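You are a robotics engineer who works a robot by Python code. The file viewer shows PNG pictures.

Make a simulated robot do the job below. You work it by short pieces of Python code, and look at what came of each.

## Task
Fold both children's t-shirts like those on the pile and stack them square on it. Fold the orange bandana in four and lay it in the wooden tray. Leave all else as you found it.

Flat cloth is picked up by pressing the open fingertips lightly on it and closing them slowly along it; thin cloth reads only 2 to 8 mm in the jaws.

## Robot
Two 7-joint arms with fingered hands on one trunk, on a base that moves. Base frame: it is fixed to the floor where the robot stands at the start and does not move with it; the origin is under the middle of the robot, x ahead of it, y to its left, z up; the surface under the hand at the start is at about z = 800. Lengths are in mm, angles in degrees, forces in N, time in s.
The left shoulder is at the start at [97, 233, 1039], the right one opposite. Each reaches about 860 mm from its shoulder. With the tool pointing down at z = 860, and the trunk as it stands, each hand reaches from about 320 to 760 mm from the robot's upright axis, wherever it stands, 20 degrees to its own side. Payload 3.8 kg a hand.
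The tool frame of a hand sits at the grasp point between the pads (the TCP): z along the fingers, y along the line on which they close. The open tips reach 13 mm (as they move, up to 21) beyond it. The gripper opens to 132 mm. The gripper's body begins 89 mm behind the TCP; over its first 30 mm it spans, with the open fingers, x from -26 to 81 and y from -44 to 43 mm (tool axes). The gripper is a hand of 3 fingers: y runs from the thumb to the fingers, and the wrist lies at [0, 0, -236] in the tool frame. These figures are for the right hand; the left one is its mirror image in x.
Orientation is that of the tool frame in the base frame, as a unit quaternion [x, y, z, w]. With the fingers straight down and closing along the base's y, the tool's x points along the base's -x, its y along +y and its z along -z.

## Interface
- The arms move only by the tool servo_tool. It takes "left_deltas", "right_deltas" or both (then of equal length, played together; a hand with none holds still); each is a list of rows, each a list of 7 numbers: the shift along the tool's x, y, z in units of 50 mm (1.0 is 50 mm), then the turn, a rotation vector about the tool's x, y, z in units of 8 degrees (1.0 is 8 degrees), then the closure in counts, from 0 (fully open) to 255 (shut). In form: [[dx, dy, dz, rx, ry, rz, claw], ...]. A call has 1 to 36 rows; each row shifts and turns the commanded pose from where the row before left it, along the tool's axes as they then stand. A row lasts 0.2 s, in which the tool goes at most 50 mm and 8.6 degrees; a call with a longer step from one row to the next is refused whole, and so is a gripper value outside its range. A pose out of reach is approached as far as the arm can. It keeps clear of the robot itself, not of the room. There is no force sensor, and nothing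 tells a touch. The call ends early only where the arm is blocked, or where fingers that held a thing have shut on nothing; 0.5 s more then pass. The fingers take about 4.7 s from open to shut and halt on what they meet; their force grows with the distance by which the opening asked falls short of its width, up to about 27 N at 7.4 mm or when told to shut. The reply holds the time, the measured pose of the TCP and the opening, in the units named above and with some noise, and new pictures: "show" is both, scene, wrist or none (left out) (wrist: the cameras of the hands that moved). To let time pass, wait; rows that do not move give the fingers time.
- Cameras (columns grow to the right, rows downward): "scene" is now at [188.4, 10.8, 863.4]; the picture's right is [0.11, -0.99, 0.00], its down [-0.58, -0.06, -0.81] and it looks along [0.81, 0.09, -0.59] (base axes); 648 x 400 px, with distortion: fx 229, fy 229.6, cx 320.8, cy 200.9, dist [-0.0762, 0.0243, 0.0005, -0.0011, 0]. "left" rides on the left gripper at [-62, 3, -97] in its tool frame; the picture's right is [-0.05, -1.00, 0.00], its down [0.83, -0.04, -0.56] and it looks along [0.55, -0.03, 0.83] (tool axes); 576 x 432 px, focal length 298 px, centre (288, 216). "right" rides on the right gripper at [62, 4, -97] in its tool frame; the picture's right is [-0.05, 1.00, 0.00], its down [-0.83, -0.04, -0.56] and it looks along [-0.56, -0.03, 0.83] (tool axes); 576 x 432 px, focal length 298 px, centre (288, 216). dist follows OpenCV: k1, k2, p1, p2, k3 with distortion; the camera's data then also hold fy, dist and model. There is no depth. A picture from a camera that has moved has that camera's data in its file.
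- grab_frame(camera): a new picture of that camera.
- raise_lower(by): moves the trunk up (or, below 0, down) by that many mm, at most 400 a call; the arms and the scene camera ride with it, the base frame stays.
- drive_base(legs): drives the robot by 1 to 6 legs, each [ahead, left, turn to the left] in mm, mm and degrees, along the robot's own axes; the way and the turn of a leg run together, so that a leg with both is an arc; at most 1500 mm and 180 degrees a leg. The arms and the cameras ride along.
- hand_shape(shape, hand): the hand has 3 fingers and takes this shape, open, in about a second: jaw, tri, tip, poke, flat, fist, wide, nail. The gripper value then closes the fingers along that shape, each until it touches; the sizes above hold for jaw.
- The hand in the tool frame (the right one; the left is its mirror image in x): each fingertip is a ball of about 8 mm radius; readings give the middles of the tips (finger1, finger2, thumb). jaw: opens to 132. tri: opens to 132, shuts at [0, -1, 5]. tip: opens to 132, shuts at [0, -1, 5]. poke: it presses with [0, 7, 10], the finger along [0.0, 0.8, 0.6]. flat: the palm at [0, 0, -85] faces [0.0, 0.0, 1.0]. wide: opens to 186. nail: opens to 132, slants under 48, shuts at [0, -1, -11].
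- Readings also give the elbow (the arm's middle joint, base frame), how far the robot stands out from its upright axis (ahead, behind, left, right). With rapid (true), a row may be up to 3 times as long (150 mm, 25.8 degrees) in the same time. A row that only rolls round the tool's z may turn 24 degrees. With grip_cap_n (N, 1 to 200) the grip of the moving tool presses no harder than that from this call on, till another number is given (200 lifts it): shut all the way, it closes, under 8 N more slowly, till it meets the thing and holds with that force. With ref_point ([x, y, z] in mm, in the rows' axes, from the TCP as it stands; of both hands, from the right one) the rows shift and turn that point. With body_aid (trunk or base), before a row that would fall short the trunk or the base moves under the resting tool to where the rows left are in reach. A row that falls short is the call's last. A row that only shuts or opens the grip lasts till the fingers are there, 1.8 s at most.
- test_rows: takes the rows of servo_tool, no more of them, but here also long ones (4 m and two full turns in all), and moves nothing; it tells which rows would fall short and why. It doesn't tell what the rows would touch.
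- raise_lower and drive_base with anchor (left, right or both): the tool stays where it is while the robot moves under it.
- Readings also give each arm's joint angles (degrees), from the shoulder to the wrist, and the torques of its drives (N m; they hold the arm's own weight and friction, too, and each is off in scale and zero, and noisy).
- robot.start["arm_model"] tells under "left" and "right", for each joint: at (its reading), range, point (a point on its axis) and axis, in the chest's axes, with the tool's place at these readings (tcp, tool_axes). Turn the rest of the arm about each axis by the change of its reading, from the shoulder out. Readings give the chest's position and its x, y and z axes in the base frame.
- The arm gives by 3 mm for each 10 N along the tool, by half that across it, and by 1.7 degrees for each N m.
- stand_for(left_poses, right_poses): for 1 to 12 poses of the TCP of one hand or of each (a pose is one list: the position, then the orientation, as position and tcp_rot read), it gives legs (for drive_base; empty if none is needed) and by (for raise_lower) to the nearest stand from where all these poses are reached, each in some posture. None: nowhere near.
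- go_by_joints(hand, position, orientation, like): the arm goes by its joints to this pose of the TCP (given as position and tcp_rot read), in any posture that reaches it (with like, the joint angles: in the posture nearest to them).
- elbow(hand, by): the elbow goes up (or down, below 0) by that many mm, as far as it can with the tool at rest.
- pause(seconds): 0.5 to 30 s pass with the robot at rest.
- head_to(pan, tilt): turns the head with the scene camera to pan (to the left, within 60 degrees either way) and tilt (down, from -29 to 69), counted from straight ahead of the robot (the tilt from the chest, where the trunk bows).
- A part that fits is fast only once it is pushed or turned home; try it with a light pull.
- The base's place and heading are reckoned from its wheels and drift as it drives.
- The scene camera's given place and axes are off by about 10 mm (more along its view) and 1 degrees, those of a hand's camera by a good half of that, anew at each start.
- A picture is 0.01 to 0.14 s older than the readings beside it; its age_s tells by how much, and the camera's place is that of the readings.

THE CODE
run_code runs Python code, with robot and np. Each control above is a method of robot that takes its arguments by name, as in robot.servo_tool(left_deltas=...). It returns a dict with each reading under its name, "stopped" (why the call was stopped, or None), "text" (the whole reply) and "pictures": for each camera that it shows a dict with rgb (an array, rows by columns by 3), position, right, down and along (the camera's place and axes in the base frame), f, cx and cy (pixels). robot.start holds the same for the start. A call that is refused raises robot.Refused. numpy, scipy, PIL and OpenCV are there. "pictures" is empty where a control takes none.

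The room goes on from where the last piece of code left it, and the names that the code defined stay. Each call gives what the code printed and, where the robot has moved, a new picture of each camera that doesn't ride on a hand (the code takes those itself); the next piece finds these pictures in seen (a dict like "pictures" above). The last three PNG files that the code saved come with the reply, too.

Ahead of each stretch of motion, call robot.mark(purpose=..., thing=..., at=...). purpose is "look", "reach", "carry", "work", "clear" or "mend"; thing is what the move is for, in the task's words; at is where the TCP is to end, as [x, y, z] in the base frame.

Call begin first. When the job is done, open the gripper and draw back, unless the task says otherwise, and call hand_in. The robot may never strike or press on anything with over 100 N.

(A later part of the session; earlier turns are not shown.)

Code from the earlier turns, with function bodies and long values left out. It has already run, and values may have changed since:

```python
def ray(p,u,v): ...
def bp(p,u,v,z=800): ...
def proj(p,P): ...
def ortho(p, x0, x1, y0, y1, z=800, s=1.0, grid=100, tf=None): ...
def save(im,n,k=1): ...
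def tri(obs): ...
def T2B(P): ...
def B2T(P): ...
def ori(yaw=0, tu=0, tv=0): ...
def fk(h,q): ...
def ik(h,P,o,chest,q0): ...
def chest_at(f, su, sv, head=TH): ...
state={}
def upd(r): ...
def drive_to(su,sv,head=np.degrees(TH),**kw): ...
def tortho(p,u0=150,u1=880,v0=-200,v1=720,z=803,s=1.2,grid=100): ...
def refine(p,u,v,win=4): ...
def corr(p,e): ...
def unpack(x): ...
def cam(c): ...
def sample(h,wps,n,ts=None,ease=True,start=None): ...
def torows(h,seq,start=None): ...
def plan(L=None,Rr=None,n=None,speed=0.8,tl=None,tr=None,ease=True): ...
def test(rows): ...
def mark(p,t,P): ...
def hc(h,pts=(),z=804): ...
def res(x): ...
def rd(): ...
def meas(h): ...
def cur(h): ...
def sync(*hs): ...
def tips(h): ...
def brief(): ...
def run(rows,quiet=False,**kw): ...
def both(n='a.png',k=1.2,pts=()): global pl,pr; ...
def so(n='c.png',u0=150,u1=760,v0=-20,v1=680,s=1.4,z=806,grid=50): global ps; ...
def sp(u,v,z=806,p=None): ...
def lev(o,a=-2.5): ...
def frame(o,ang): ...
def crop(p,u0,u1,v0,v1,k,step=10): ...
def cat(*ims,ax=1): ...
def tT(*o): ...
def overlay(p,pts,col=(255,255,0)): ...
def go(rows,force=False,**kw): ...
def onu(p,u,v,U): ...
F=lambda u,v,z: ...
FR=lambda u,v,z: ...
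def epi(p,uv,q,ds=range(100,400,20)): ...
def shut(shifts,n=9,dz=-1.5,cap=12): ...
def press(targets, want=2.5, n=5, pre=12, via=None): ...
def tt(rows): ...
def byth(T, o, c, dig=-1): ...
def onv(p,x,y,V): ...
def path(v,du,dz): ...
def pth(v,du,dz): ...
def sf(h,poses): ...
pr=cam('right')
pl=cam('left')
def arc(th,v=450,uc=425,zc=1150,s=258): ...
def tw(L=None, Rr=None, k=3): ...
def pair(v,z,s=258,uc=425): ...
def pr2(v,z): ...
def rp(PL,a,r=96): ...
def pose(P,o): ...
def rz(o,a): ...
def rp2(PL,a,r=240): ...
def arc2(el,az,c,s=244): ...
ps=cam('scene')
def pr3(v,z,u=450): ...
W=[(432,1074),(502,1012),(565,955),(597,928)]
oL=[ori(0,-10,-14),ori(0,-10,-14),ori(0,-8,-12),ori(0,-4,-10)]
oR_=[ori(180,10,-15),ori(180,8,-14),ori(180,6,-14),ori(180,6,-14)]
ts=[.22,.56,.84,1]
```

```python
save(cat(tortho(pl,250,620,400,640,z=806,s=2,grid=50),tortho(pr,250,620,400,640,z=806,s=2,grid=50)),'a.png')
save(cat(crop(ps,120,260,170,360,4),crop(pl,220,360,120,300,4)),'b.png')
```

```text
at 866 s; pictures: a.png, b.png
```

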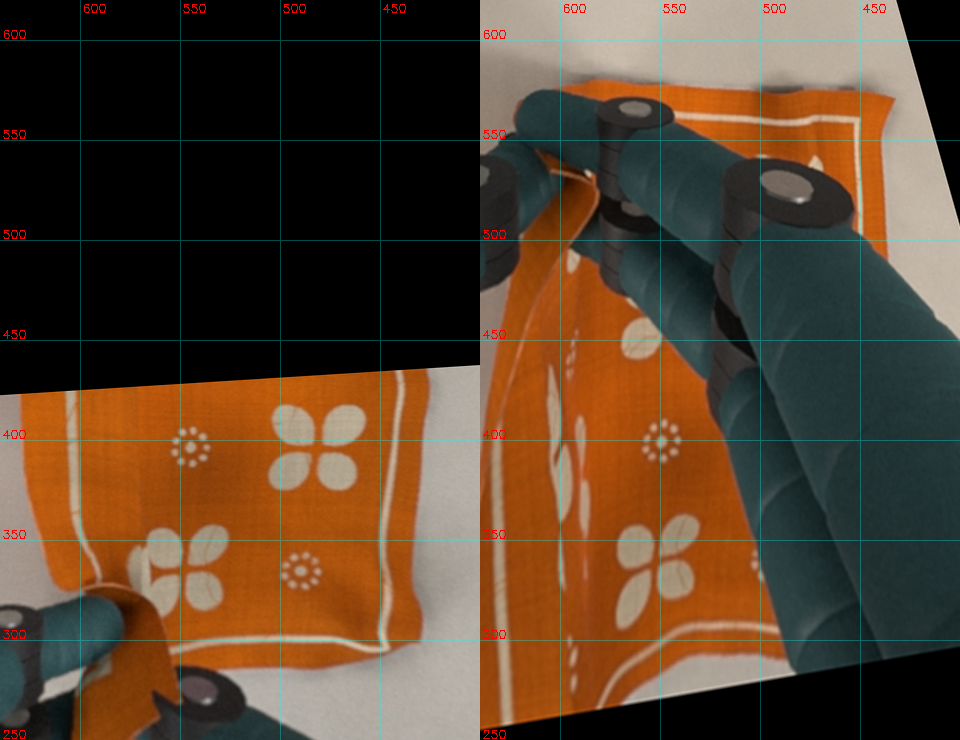

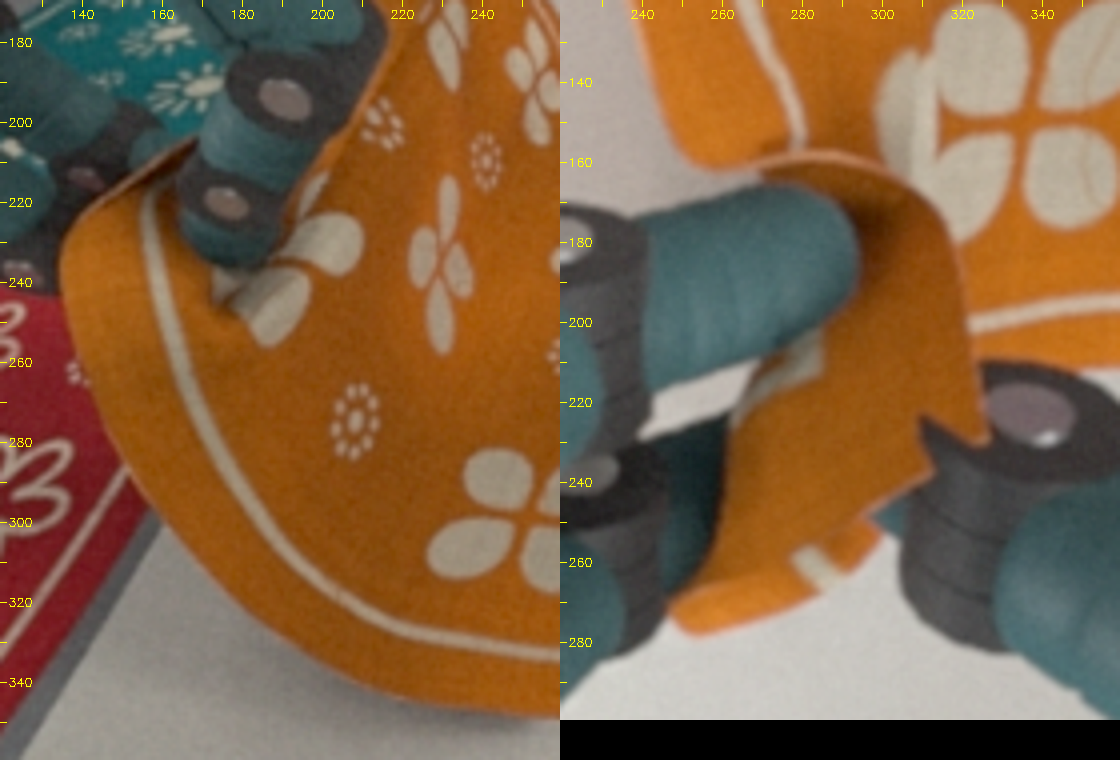

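```python
L=[((324,582,893),ori(0,2,-10)),((318,535,855),ori(0,15,-10)),((314,488,827),ori(0,25,-10))]
Rr=[((568,578,903),ori(180,12,-12)),((563,525,860),ori(180,23,-10)),((560,474,828),ori(180,30,-10))]
ts=[.25,.66,1]
mark('work','orange bandana',Rr[-1][0])
go(plan(L=L,Rr=Rr,n=12,tl=ts,tr=ts))
both('a.png');so(u0=200,u1=650,v0=300,v1=680,s=2,z=808)
save(cat(tortho(pl,250,620,400,640,z=808,s=2,grid=50),tortho(pr,250,620,400,640,z=808,s=2,grid=50)),'b.png')
```

```text
left [314.3 486.9 827.4] off [ 0.3 -1.1  0.4] 0.2 gap 0.3 q [ 114.   10. -110.  103.  -88.   78.   23.]
right [560.  475.2 829.5] off [0.  1.2 1.5] 0.3 gap 0.0 q [ 75.  37. -68.  76. -94.  53. -42.]
base [ -9. 479.] -20.8 stopped None t 868.6
at 869 s; pictures: scene, a.png, c.png, b.png
```

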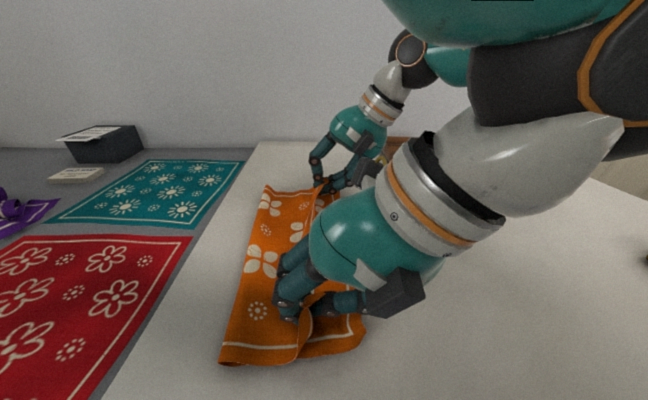

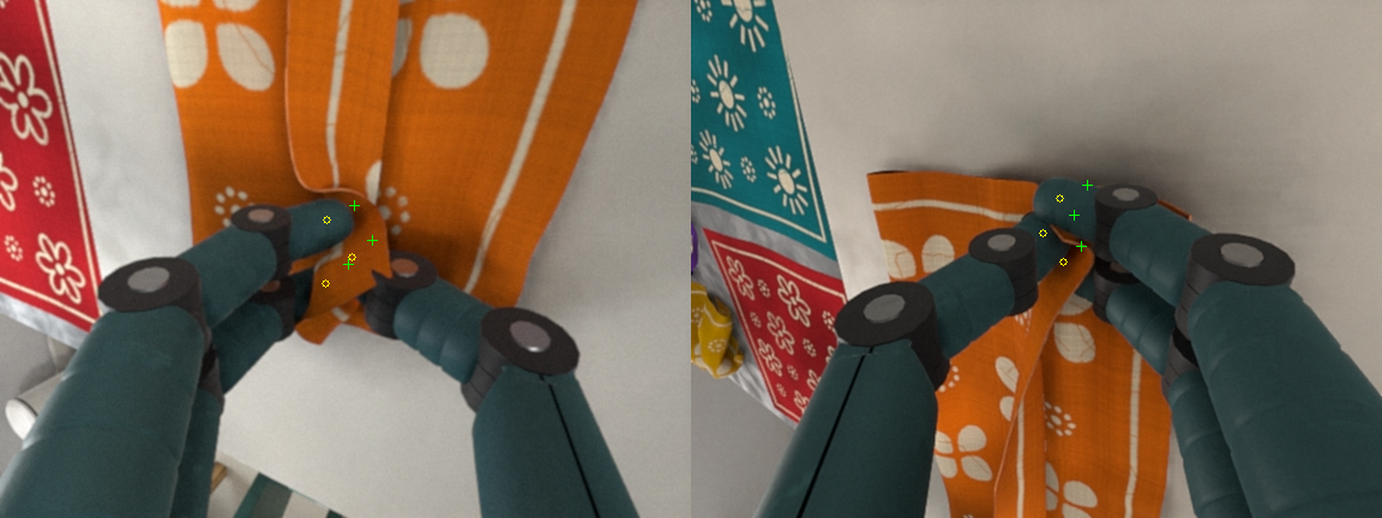

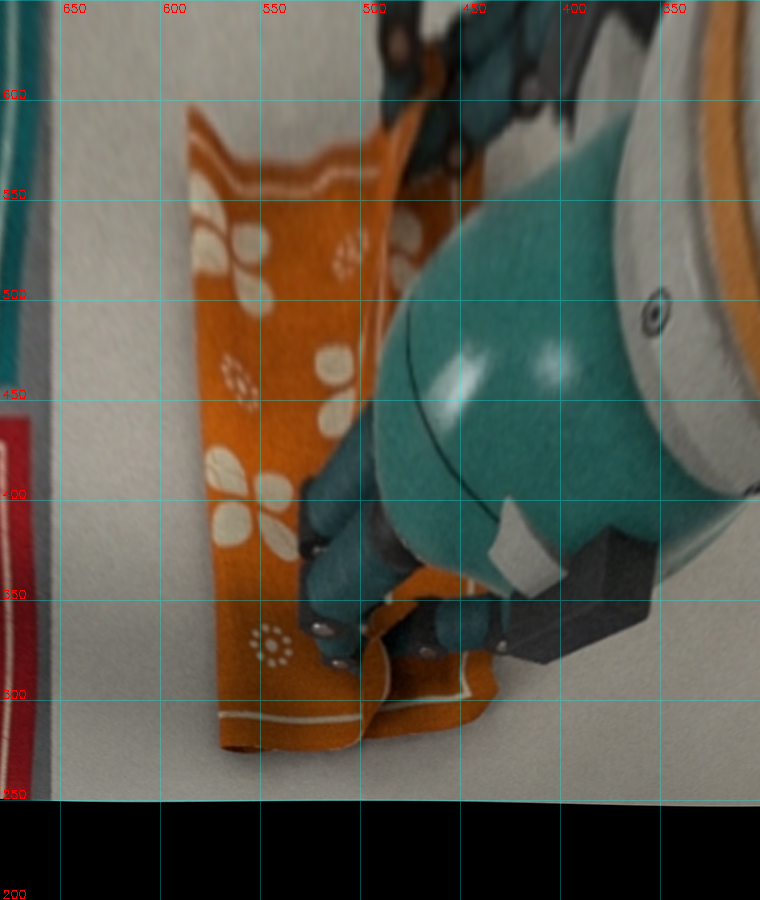

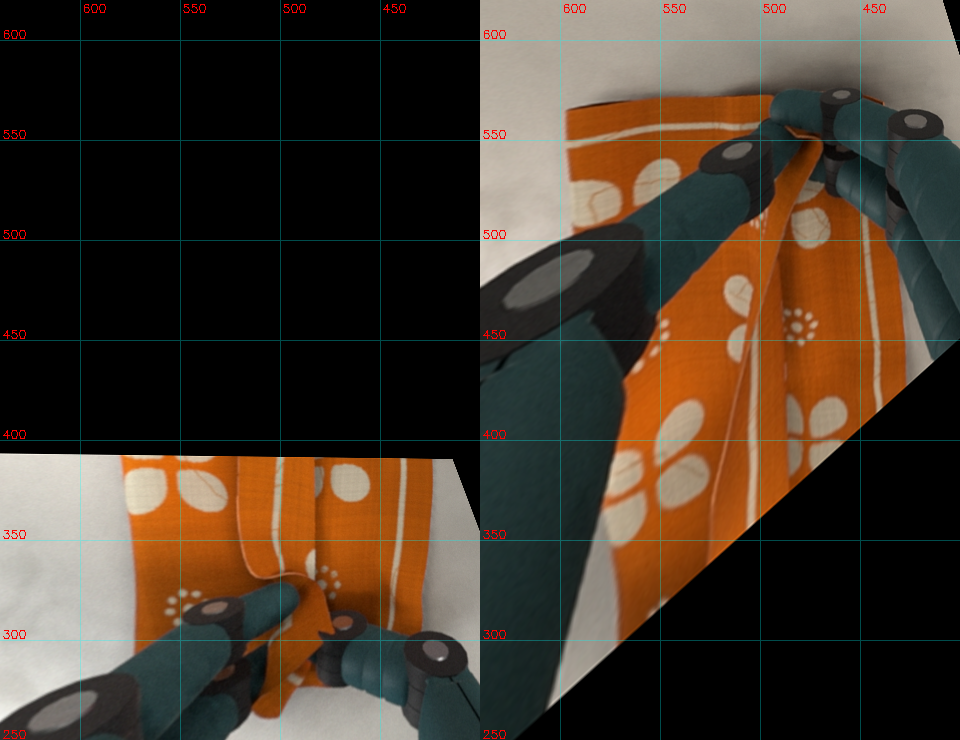

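```python
mark('work','orange bandana',(560,463,828))
go(plan(L=[((315,478,827),None)],Rr=[((561,462,827),None)],n=3),quiet=True)
mark('clear','orange bandana',(560,410,880))
L=[((315,477,830),ori(0,20,-8),222),((317,455,830),ori(0,10,-5),212),((320,425,832),ori(0,6,-5),210),((325,405,885),ori(8,4,-5),208)]
Rr=[((561,461,831),None,222),((561,446,836),ori(180,24,-10),212),((560,428,845),ori(180,20,-10),210),((550,395,895),ori(170,18,-10),208)]
ts=[.27,.52,.75,1]
rows=plan(L=L,Rr=Rr,n=14,tl=ts,tr=ts,ease=False);print(tt(rows))
go(rows)
both('a.png');so(u0=200,u1=650,v0=300,v1=680,s=2,z=808)
```

```text
OK
left [324.5 404.5 885.3] off [-0.5 -0.5  0.3] 0.2 gap 21.6 q [114.  19. -98. 104. -87.  69.  24.]
right [550.4 395.9 895.2] off [0.4 0.9 0.2] 0.5 gap 23.4 q [ 82.  48. -68.  87. -95.  66. -25.]
base [ -9. 479.] -20.8 stopped None t 873.0
at 873 s; pictures: scene, a.png, c.png
```

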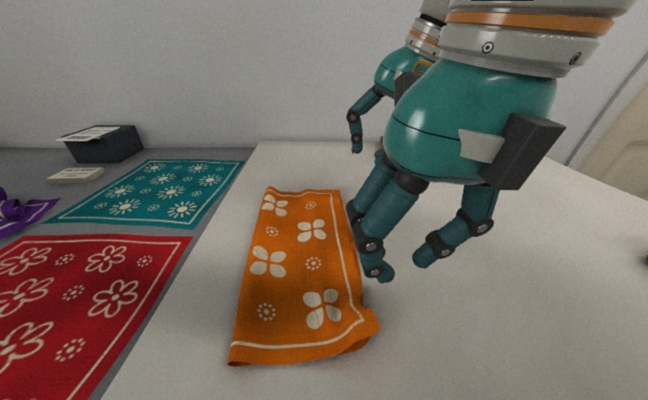

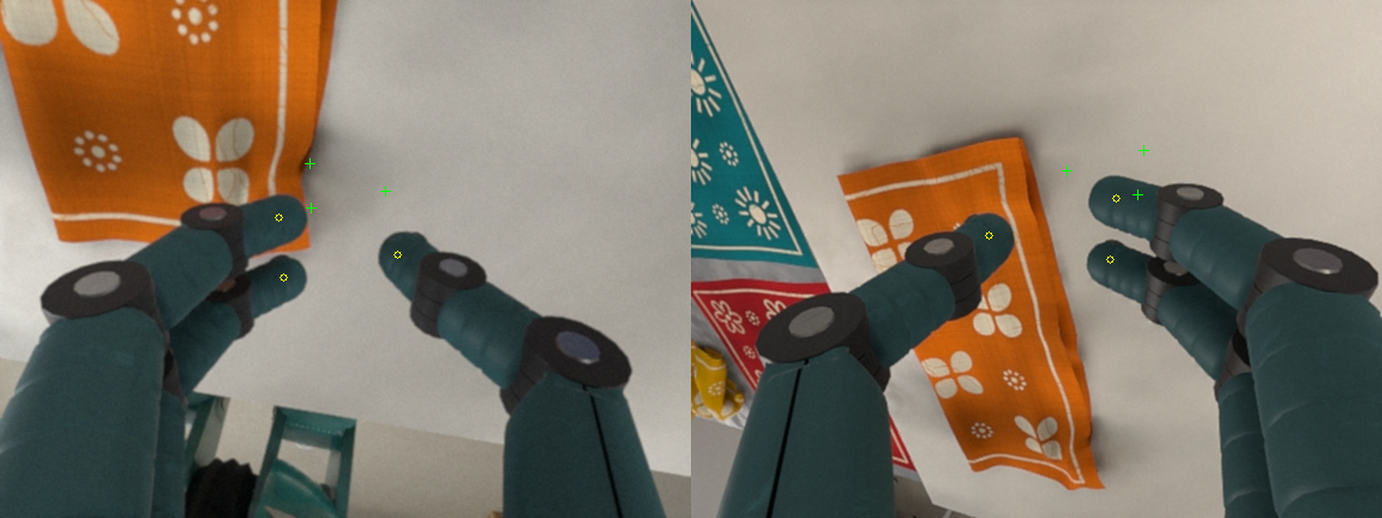

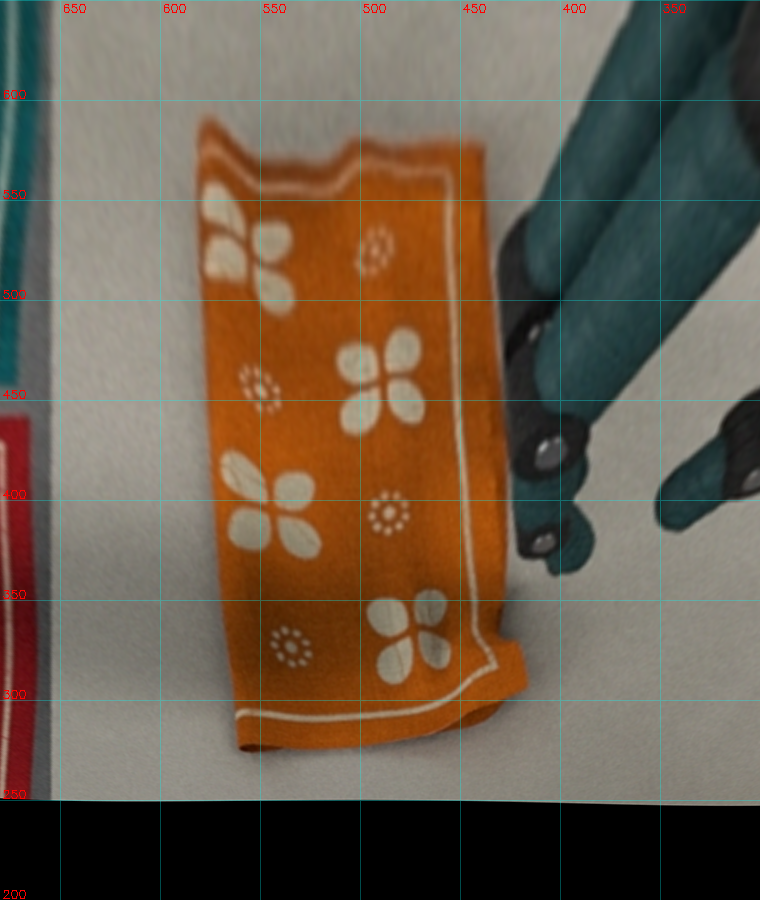

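```python
ol=lev(ori(93,-3,0),-2.3);orr=lev(ori(93,3,0),-2.3)
mark('reach','orange bandana',(424,556,820))
L=[((330,490,895),ori(35,0,-5),195),((385,560,885),ori(70,-3,-2),175),((422,558,865),ol,165)]
Rr=[((520,395,900),ori(145,14,-6),195),((465,425,888),ori(115,8,-2),175),((432,458,865),orr,165)]
ts=[.36,.72,1]
rows=plan(L=L,Rr=Rr,tl=ts,tr=ts,speed=1.0);print(len(rows['left']),tt(rows))
go(rows)
both('a.png')
save(cat(tortho(pl,250,620,400,640,z=808,s=2,grid=50),tortho(pr,250,620,400,640,z=808,s=2,grid=50)),'b.png')
```

```text
16 OK
left [421.6 557.3 866.3] off [-0.4 -0.7  1.3] 0.3 gap 46.8 q [ 105.   46. -103.  103.  -80.   60.   76.]
right [432.2 458.9 865.4] off [0.2 0.9 0.4] 0.5 gap 44.7 q [ 86.  35. -74.  94. -96.  84.  72.]
base [ -9. 479.] -20.8 stopped None t 876.7
at 877 s; pictures: scene, a.png, b.png
```

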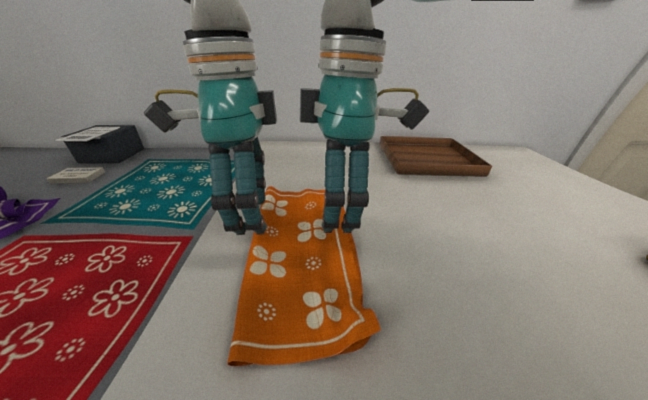

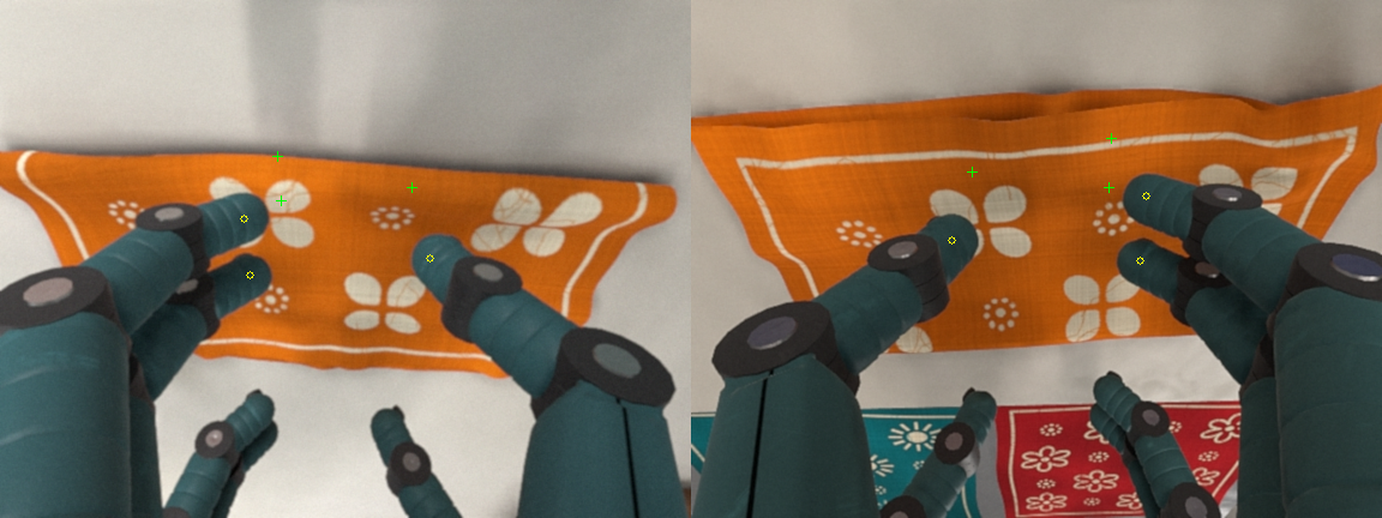

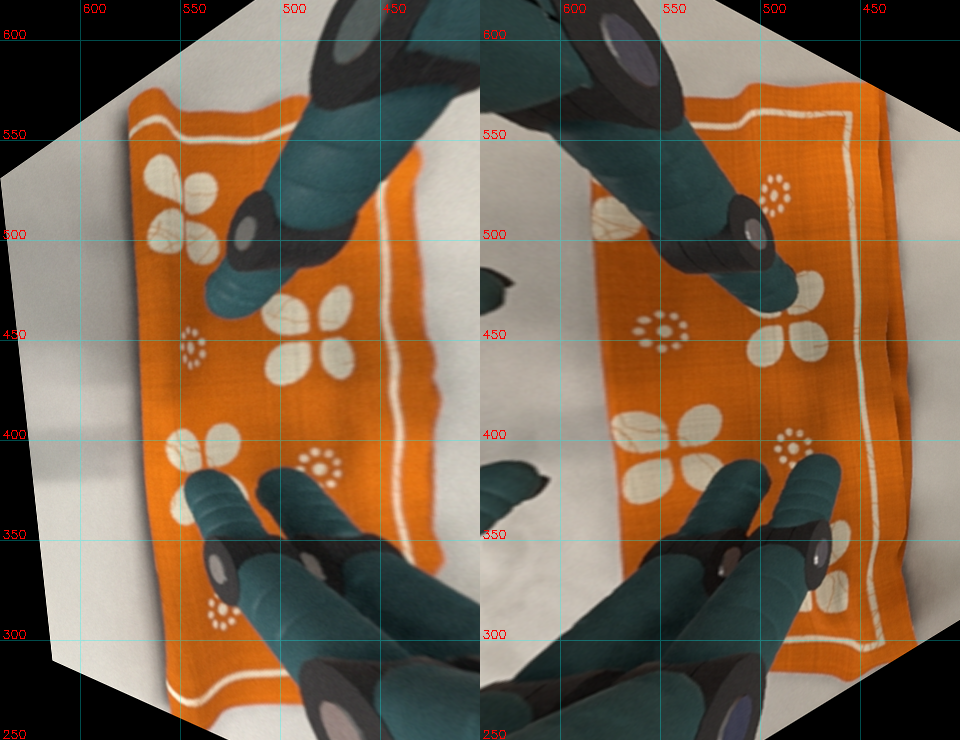

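```python
ol=lev(ori(95,-3,0),-2.3);orr=lev(ori(95,3,0),-2.3)
mark('reach','orange bandana',(415,551,818))
press({'left':((415,551,818),ol,165),'right':((430,455,816),orr,165)},want=2.8)
both('b.png')
shut({'left':(0,0),'right':(0,0)},n=13,dz=-1.0,cap=15)
both('a.png');brief()
save(cat(crop(pl,200,400,120,330,3),crop(pr,200,400,60,270,3)),'c.png')
```

```text
press {'left': (3.3, 818.5), 'right': (2.5, 815.7)}
gaps {'left': 9.6, 'right': 9.3}
left [415.  550.2 816.4] off [ 0.  -0.8  2.2] 0.4 gap 9.6 q [ 101.   42. -105.  101.  -86.   56.   81.]
right [429.4 456.2 813.8] off [-0.6  1.2  1.6] 0.5 gap 9.3 q [  83.   33.  -78.   91. -100.   79.   69.]
base [ -9. 479.] -20.8 stopped None t 883.6
at 884 s; pictures: scene, b.png, a.png, c.png
```

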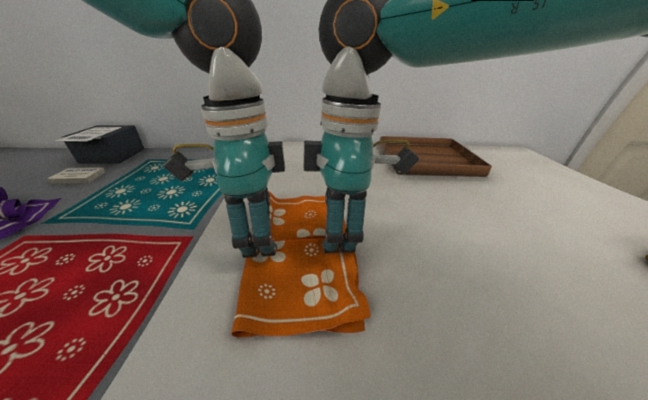

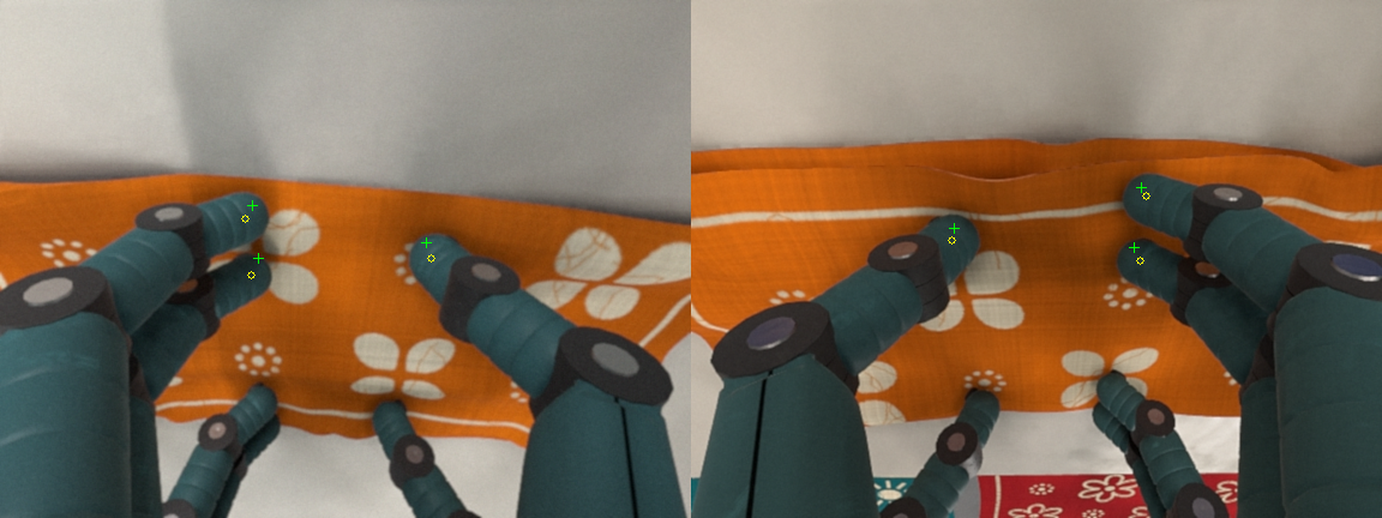

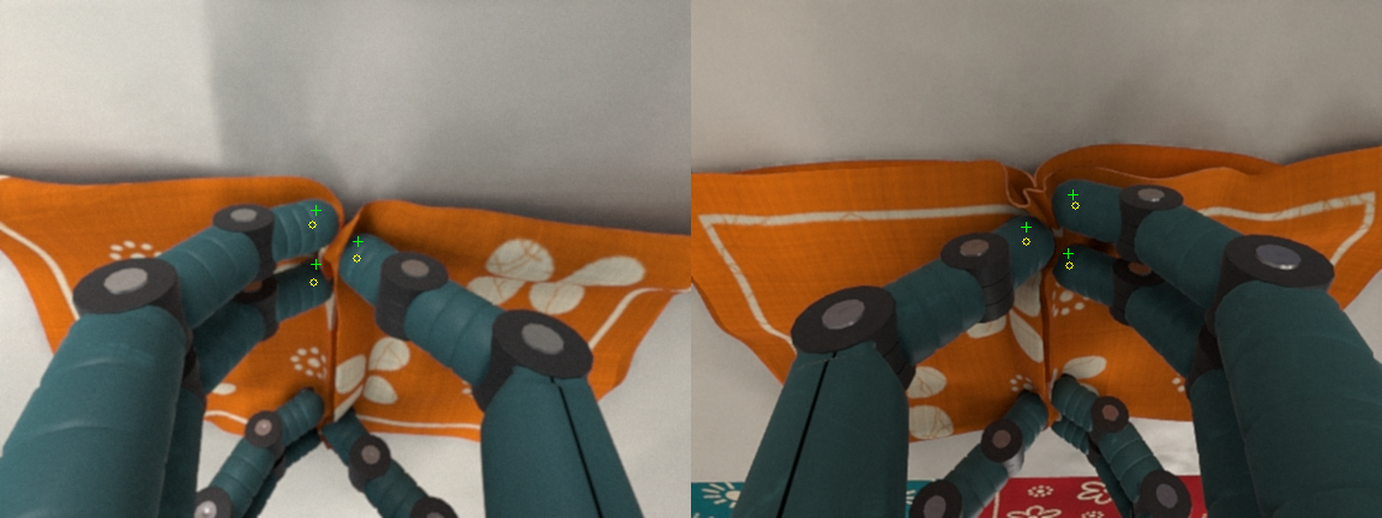

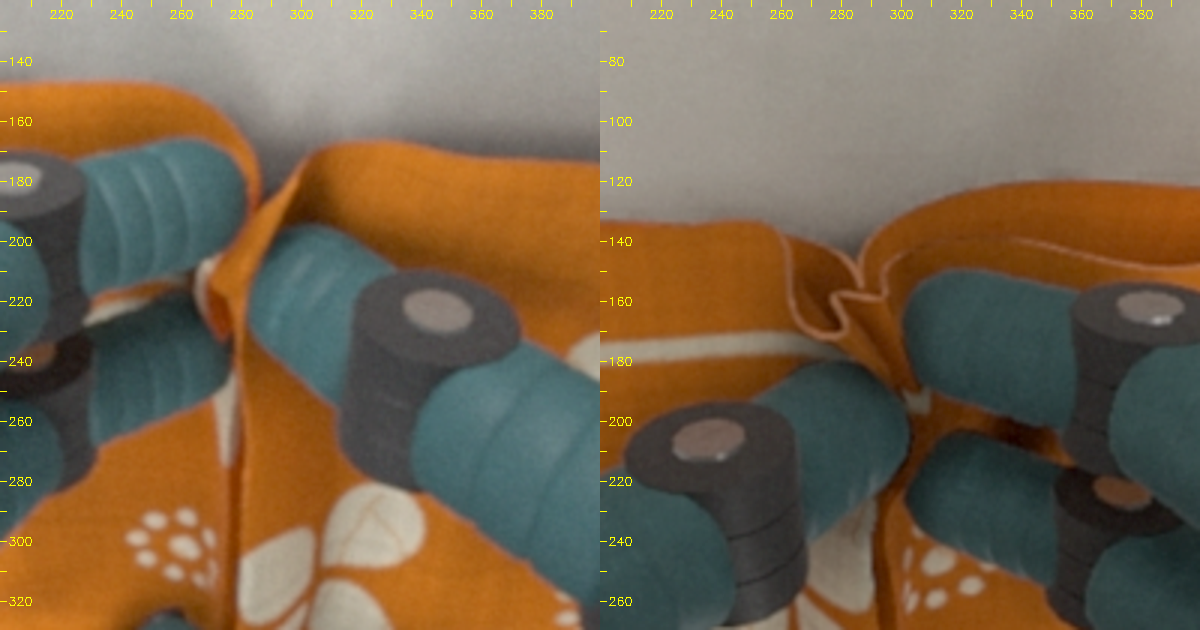

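```python
ol=ori(90,-3,-8);orr=ori(90,3,-8)
mark('work','orange bandana',(425,551,985))
go(plan(L=[((417,551,880),None),((421,551,940),None),((426,551,985),ol)],Rr=[((428,454,878),None),((427,453,938),None),((426,452,984),orr)],n=13))
both('a.png');ps=cam('scene');save(cat(crop(ps,200,420,60,280,4),crop(pr,220,380,30,250,4)),'b.png')
```

```text
left [425.3 549.9 985.1] off [-0.7 -1.1  0.1] 0.3 gap 6.3 q [117.  53. -98. 113. -81.  66.  81.]
right [425.6 452.7 984.2] off [-0.4  0.7  0.2] 0.3 gap 5.4 q [ 96.  42. -69. 108. -94.  89.  85.]
base [ -9. 479.] -20.8 stopped None t 886.7
at 887 s; pictures: scene, a.png, b.png
```

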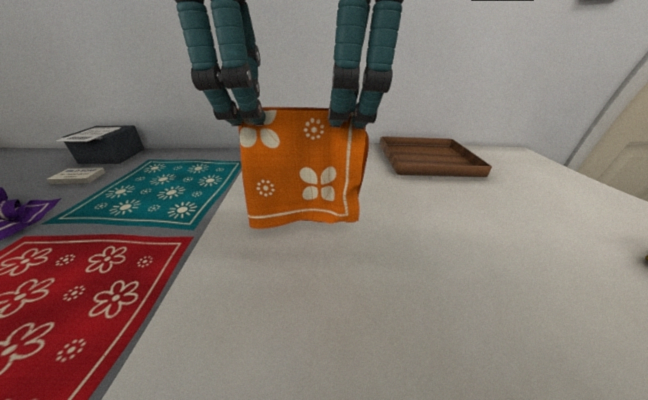

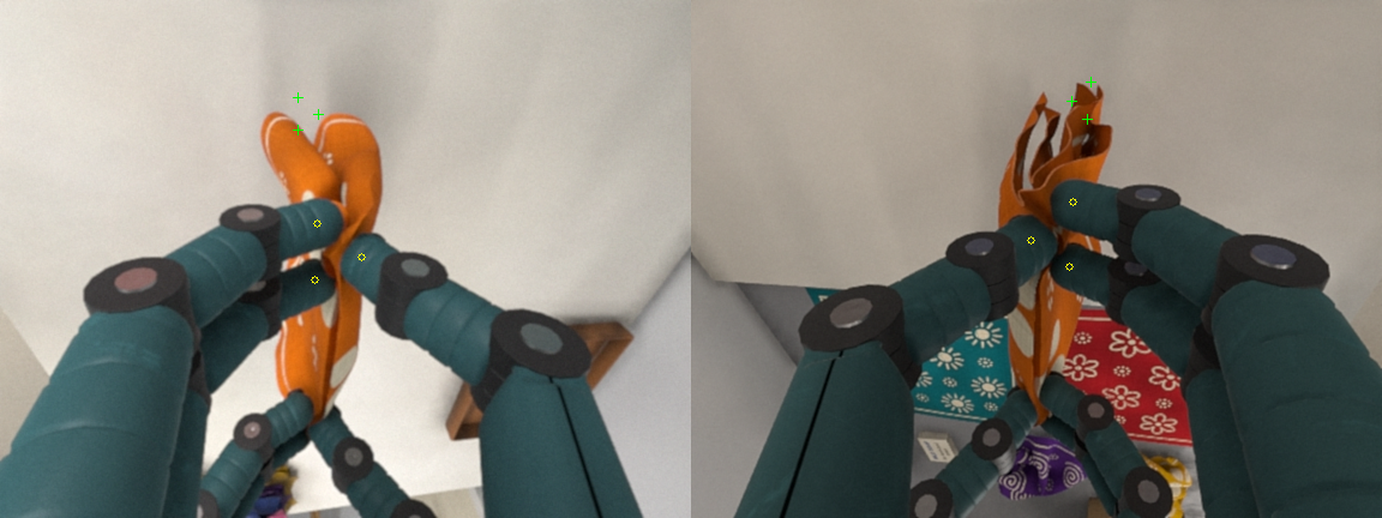

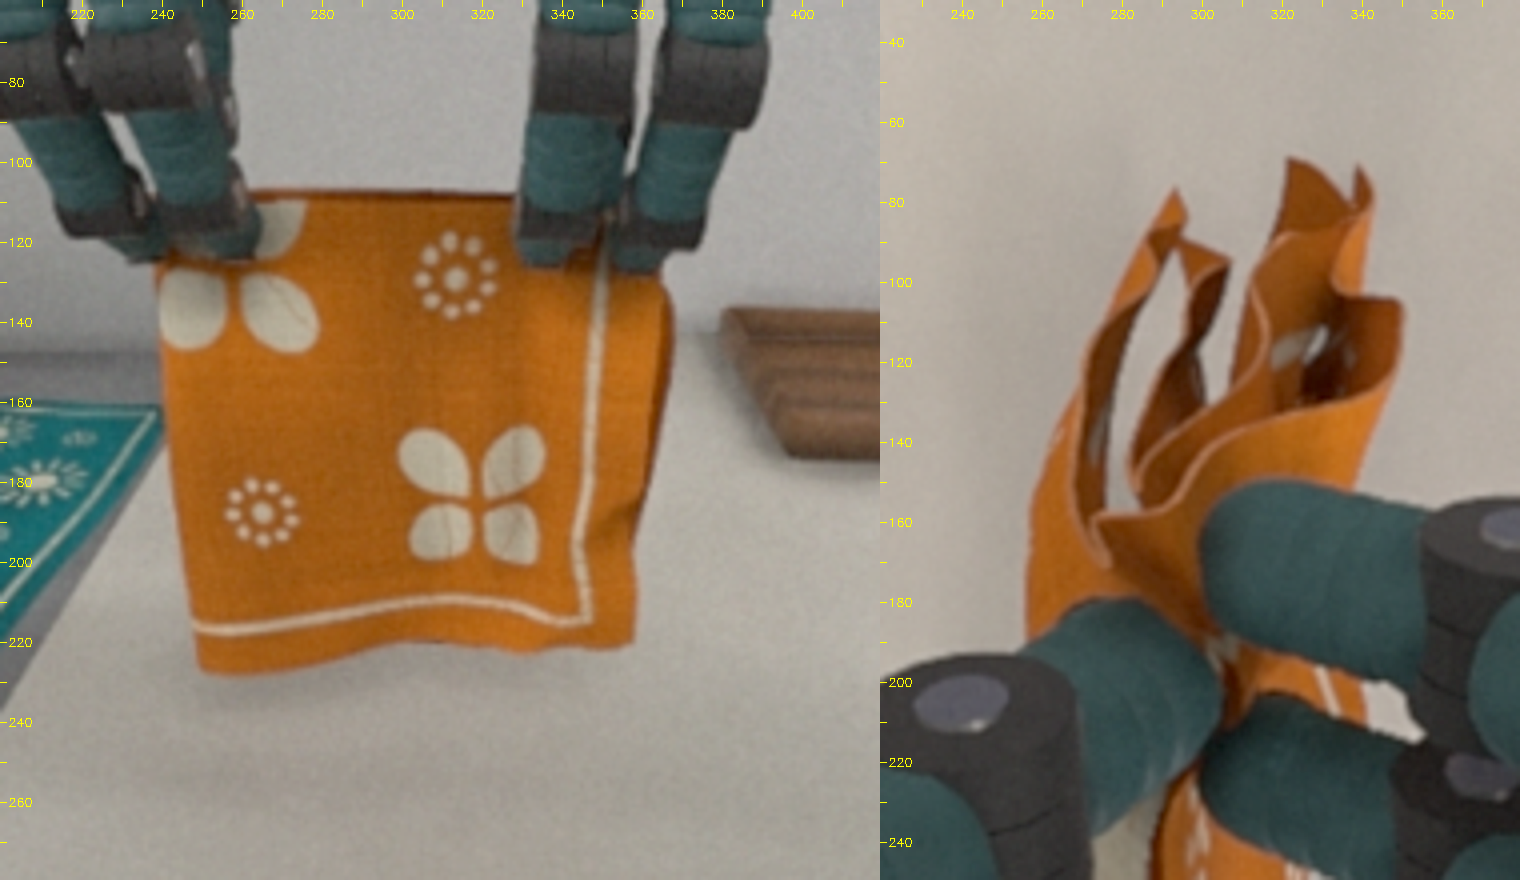

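```python
mark('carry','orange bandana',(426,240,985))
r=drive_to(-10,196);print(r['stopped']);sync();brief()
both('a.png');ps=cam('scene');save(crop(ps,200,450,60,280,5),'b.png')
```

```text
None
left [426.  269.6 985. ] off [0. 0. 0.] 0.0 gap 6.3 q [117.  53. -98. 113. -81.  66.  81.]
right [426.5 172.4 984. ] off [0. 0. 0.] 0.0 gap 5.4 q [ 96.  42. -69. 108. -94.  89.  85.]
base [ -9. 193.] -20.1 stopped None t 890.5
at 891 s; pictures: scene, a.png, b.png
```

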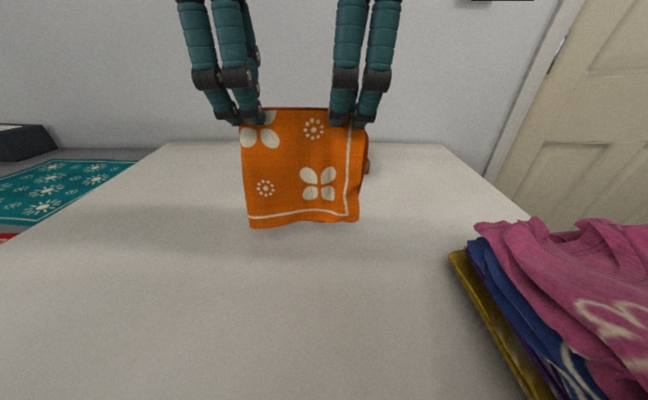

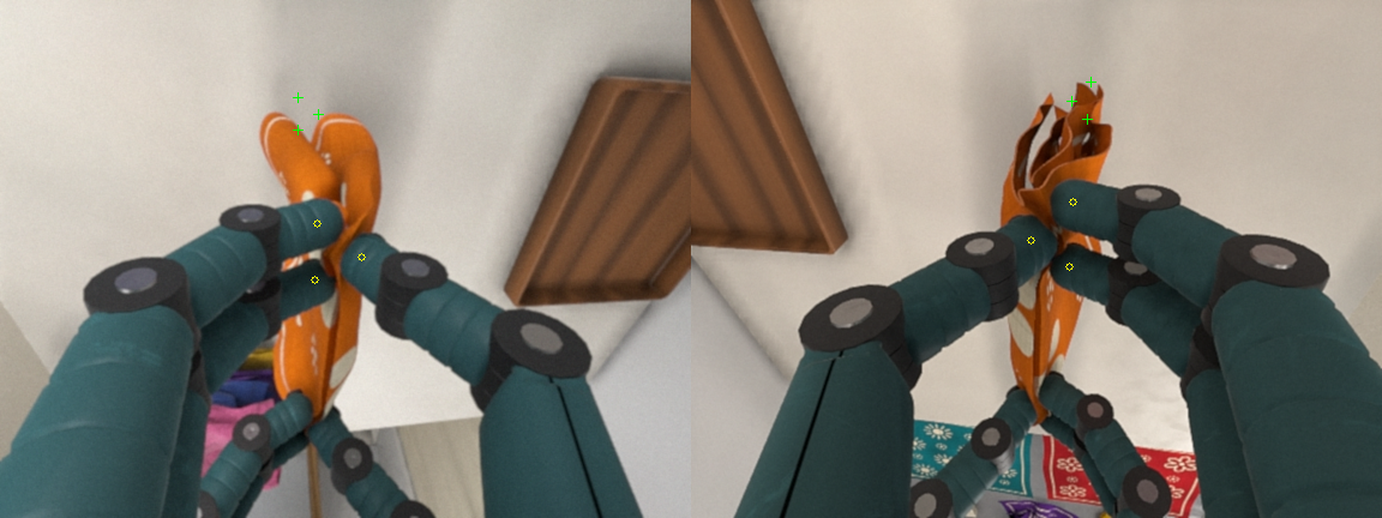

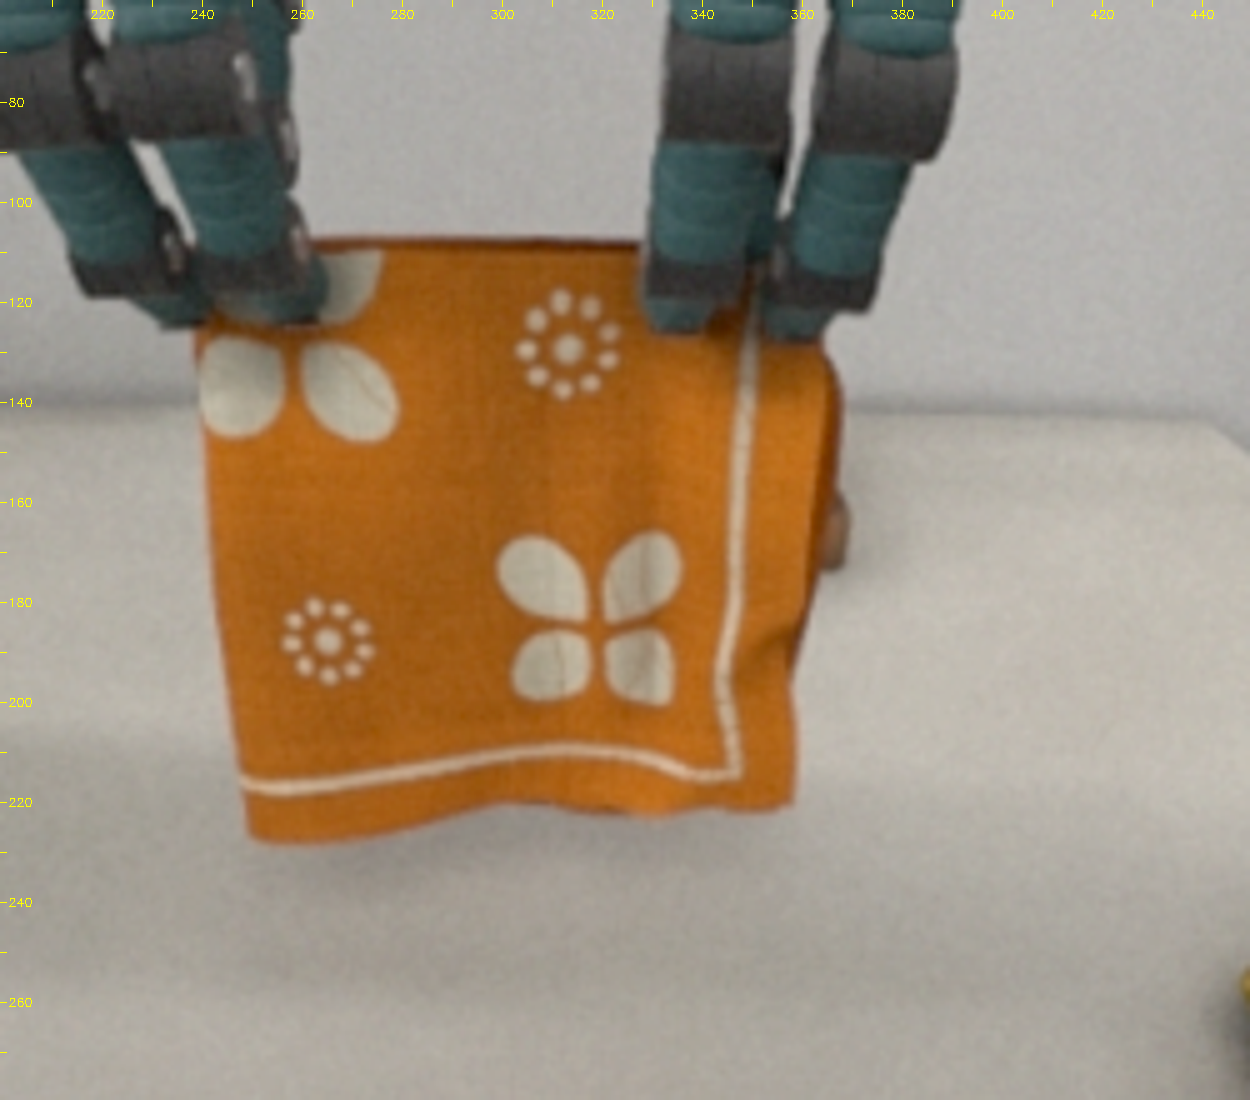

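```python
save(cat(crop(pl,400,576,40,280,4),crop(pr,0,160,0,240,4)),'a.png')
save(cat(tortho(pl,620,880,50,340,z=835,s=2.4,grid=50),tortho(pr,620,880,50,340,z=835,s=2.4,grid=50)),'b.png')
```

```text
at 891 s; pictures: a.png, b.png
```

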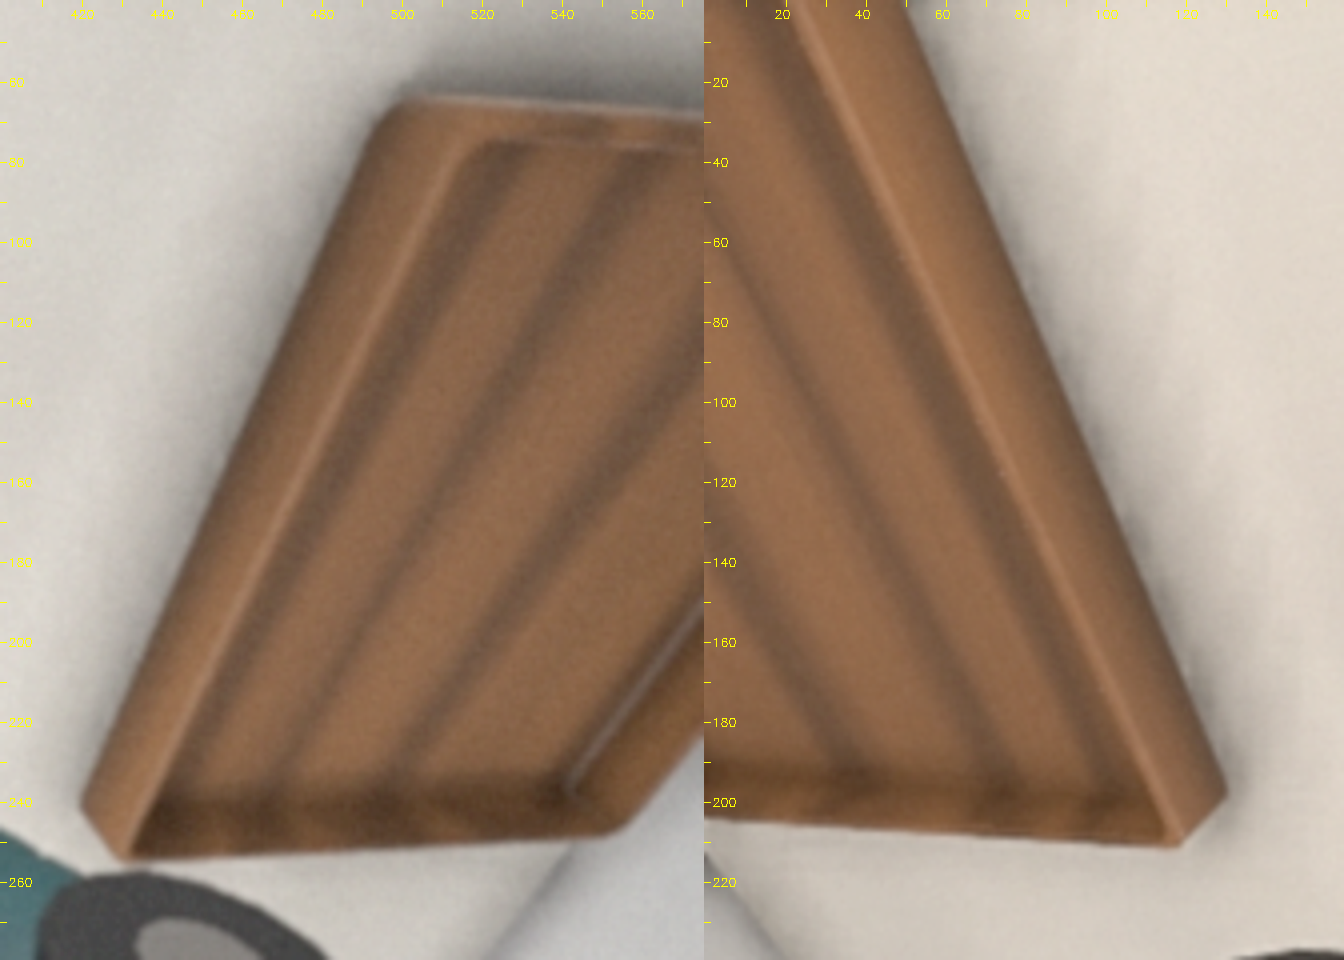

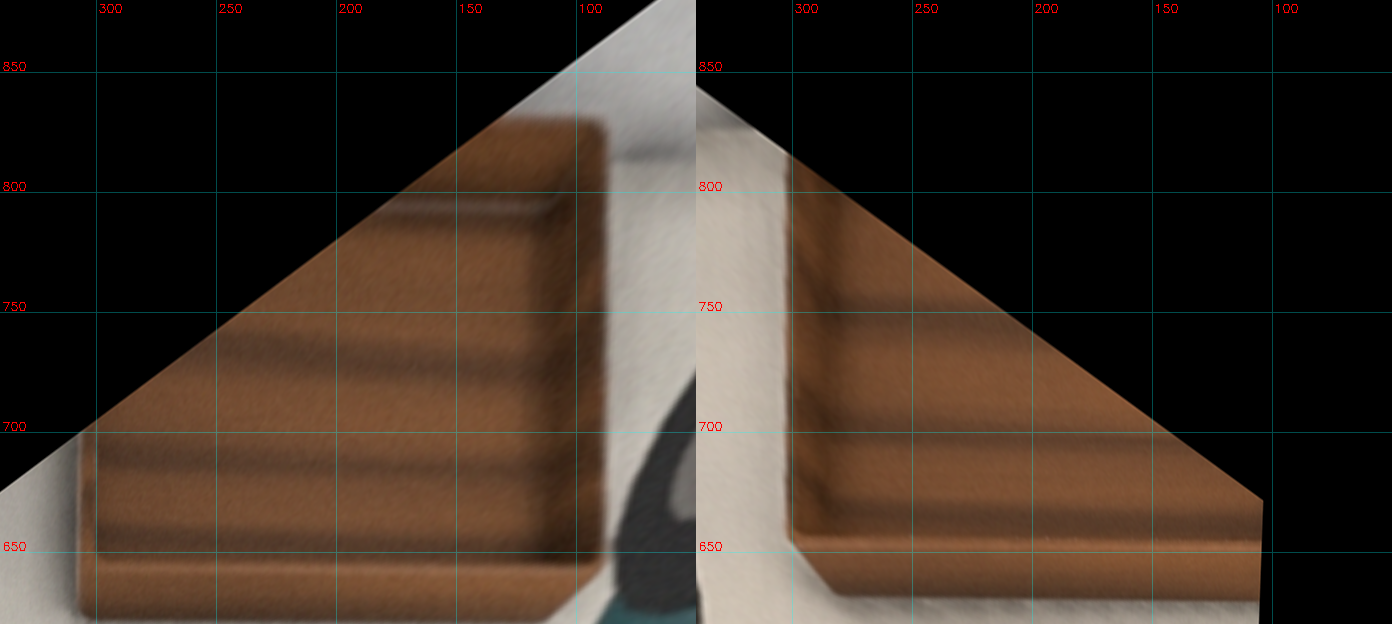

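```python
def prT(u,z,vc=193,s=106): return np.array([u,vc+s/2,z]),np.array([u,vc-s/2,z])
def fulltest(L,Rr,k=2):
    rows={}
    for h,W in (('left',L),('right',Rr)):
        n=len(W);seq=sample(h,W,n*k,[(i+1)/n for i in range(n)],False)[0];rows[h]=torows(h,seq)
    return robot.test_rows(**{h+'_deltas':v for h,v in rows.items()})['text'].split('fingertips at')[0][:700]
for u,z,tv in [(800,960,-35),(800,960,-45),(790,940,-40),(715,838,-25)]:
    a,b=prT(u,z);print(u,z,tv,fulltest([((600,246,1000),ori(90,0,-25)),(a,ori(90,0,tv))],[((600,140,1000),ori(90,0,-25)),(b,ori(90,0,tv))]),'\n')
for s_ in (97,100,103):
  for tu in (0,2,3):
    a,b=prT(650,980,s=s_);print(s_,tu,tw([(a,ori(90,-tu,-35))],[(b,ori(90,tu,-35))]))
print({k:state[k] for k in state if 'chest' in k or 'trunk' in k or 'stands' in k})
```

```text
800 960 -35 left hand would fall short: row 4 (row 4: the arm is stretched; short by 49.0 mm and 3.0 degrees; the last pose is in reach with the trunk moved by -100.0 mm; with body_aid the robot looks for a place from which the rows are in reach)
right hand would fall short: row 4 (row 4: the arm is stretched; short by 45.0 mm and 2.0 degrees; the last pose is in reach with the trunk moved by -100.0 mm; with body_aid the robot looks for a place from which the rows are in reach)
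left  

800 960 -45 left hand would fall short: row 4 (row 4: the arm is stretched; short by 15.0 mm and 1.0 degrees; the last pose is in reach with the trunk moved by -50.0 mm; with body_aid the robot looks for a place from which the rows are in reach)
right hand would fall short: row 4 (row 4: the arm is stretched; short by 11.0 mm and 1.0 degrees; the last pose is in reach with the trunk moved by -150.0 mm; with body_aid the robot looks for a place from which the rows are in reach)
left  

790 940 -40 left hand would fall short: row 4 (row 4: the arm is stretched; short by 22.0 mm and 2.0 degrees; the last pose is in reach with the trunk moved by -50.0 mm; with body_aid the robot looks for a place from which the rows are in reach)
right hand would fall short: row 4 (row 4: the arm is stretched; short by 18.0 mm and 1.0 degrees; the last pose is in reach with the trunk moved by -50.0 mm; with body_aid the robot looks for a place from which the rows are in reach)
left  

715 838 -25 left hand would fall short: row 4 (row 4: the arm is stretched; short by 8.0 mm and 0.0 degrees; the last pose is in reach with the trunk moved by -100.0 mm; with body_aid the robot looks for a place from which the rows are in reach)
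left  

97 0 OK
97 2 OK
97 3 OK
100 0 OK
100 2 OK
100 3 OK
103 0 OK
103 2 OK
103 3 OK
{'trunk travel left (down, up)': [-468.0, 14.0], 'stands out': [490.0, 280.0, 430.0, 380.0], 'chest position': [57.0, 185.1, 1172.0], 'chest axes': [[0.9196, -0.3443, -0.1889], [0.3506, 0.9365, -0.0005], [0.1771, -0.0657, 0.982]]}
at 892 s; pictures: scene
```

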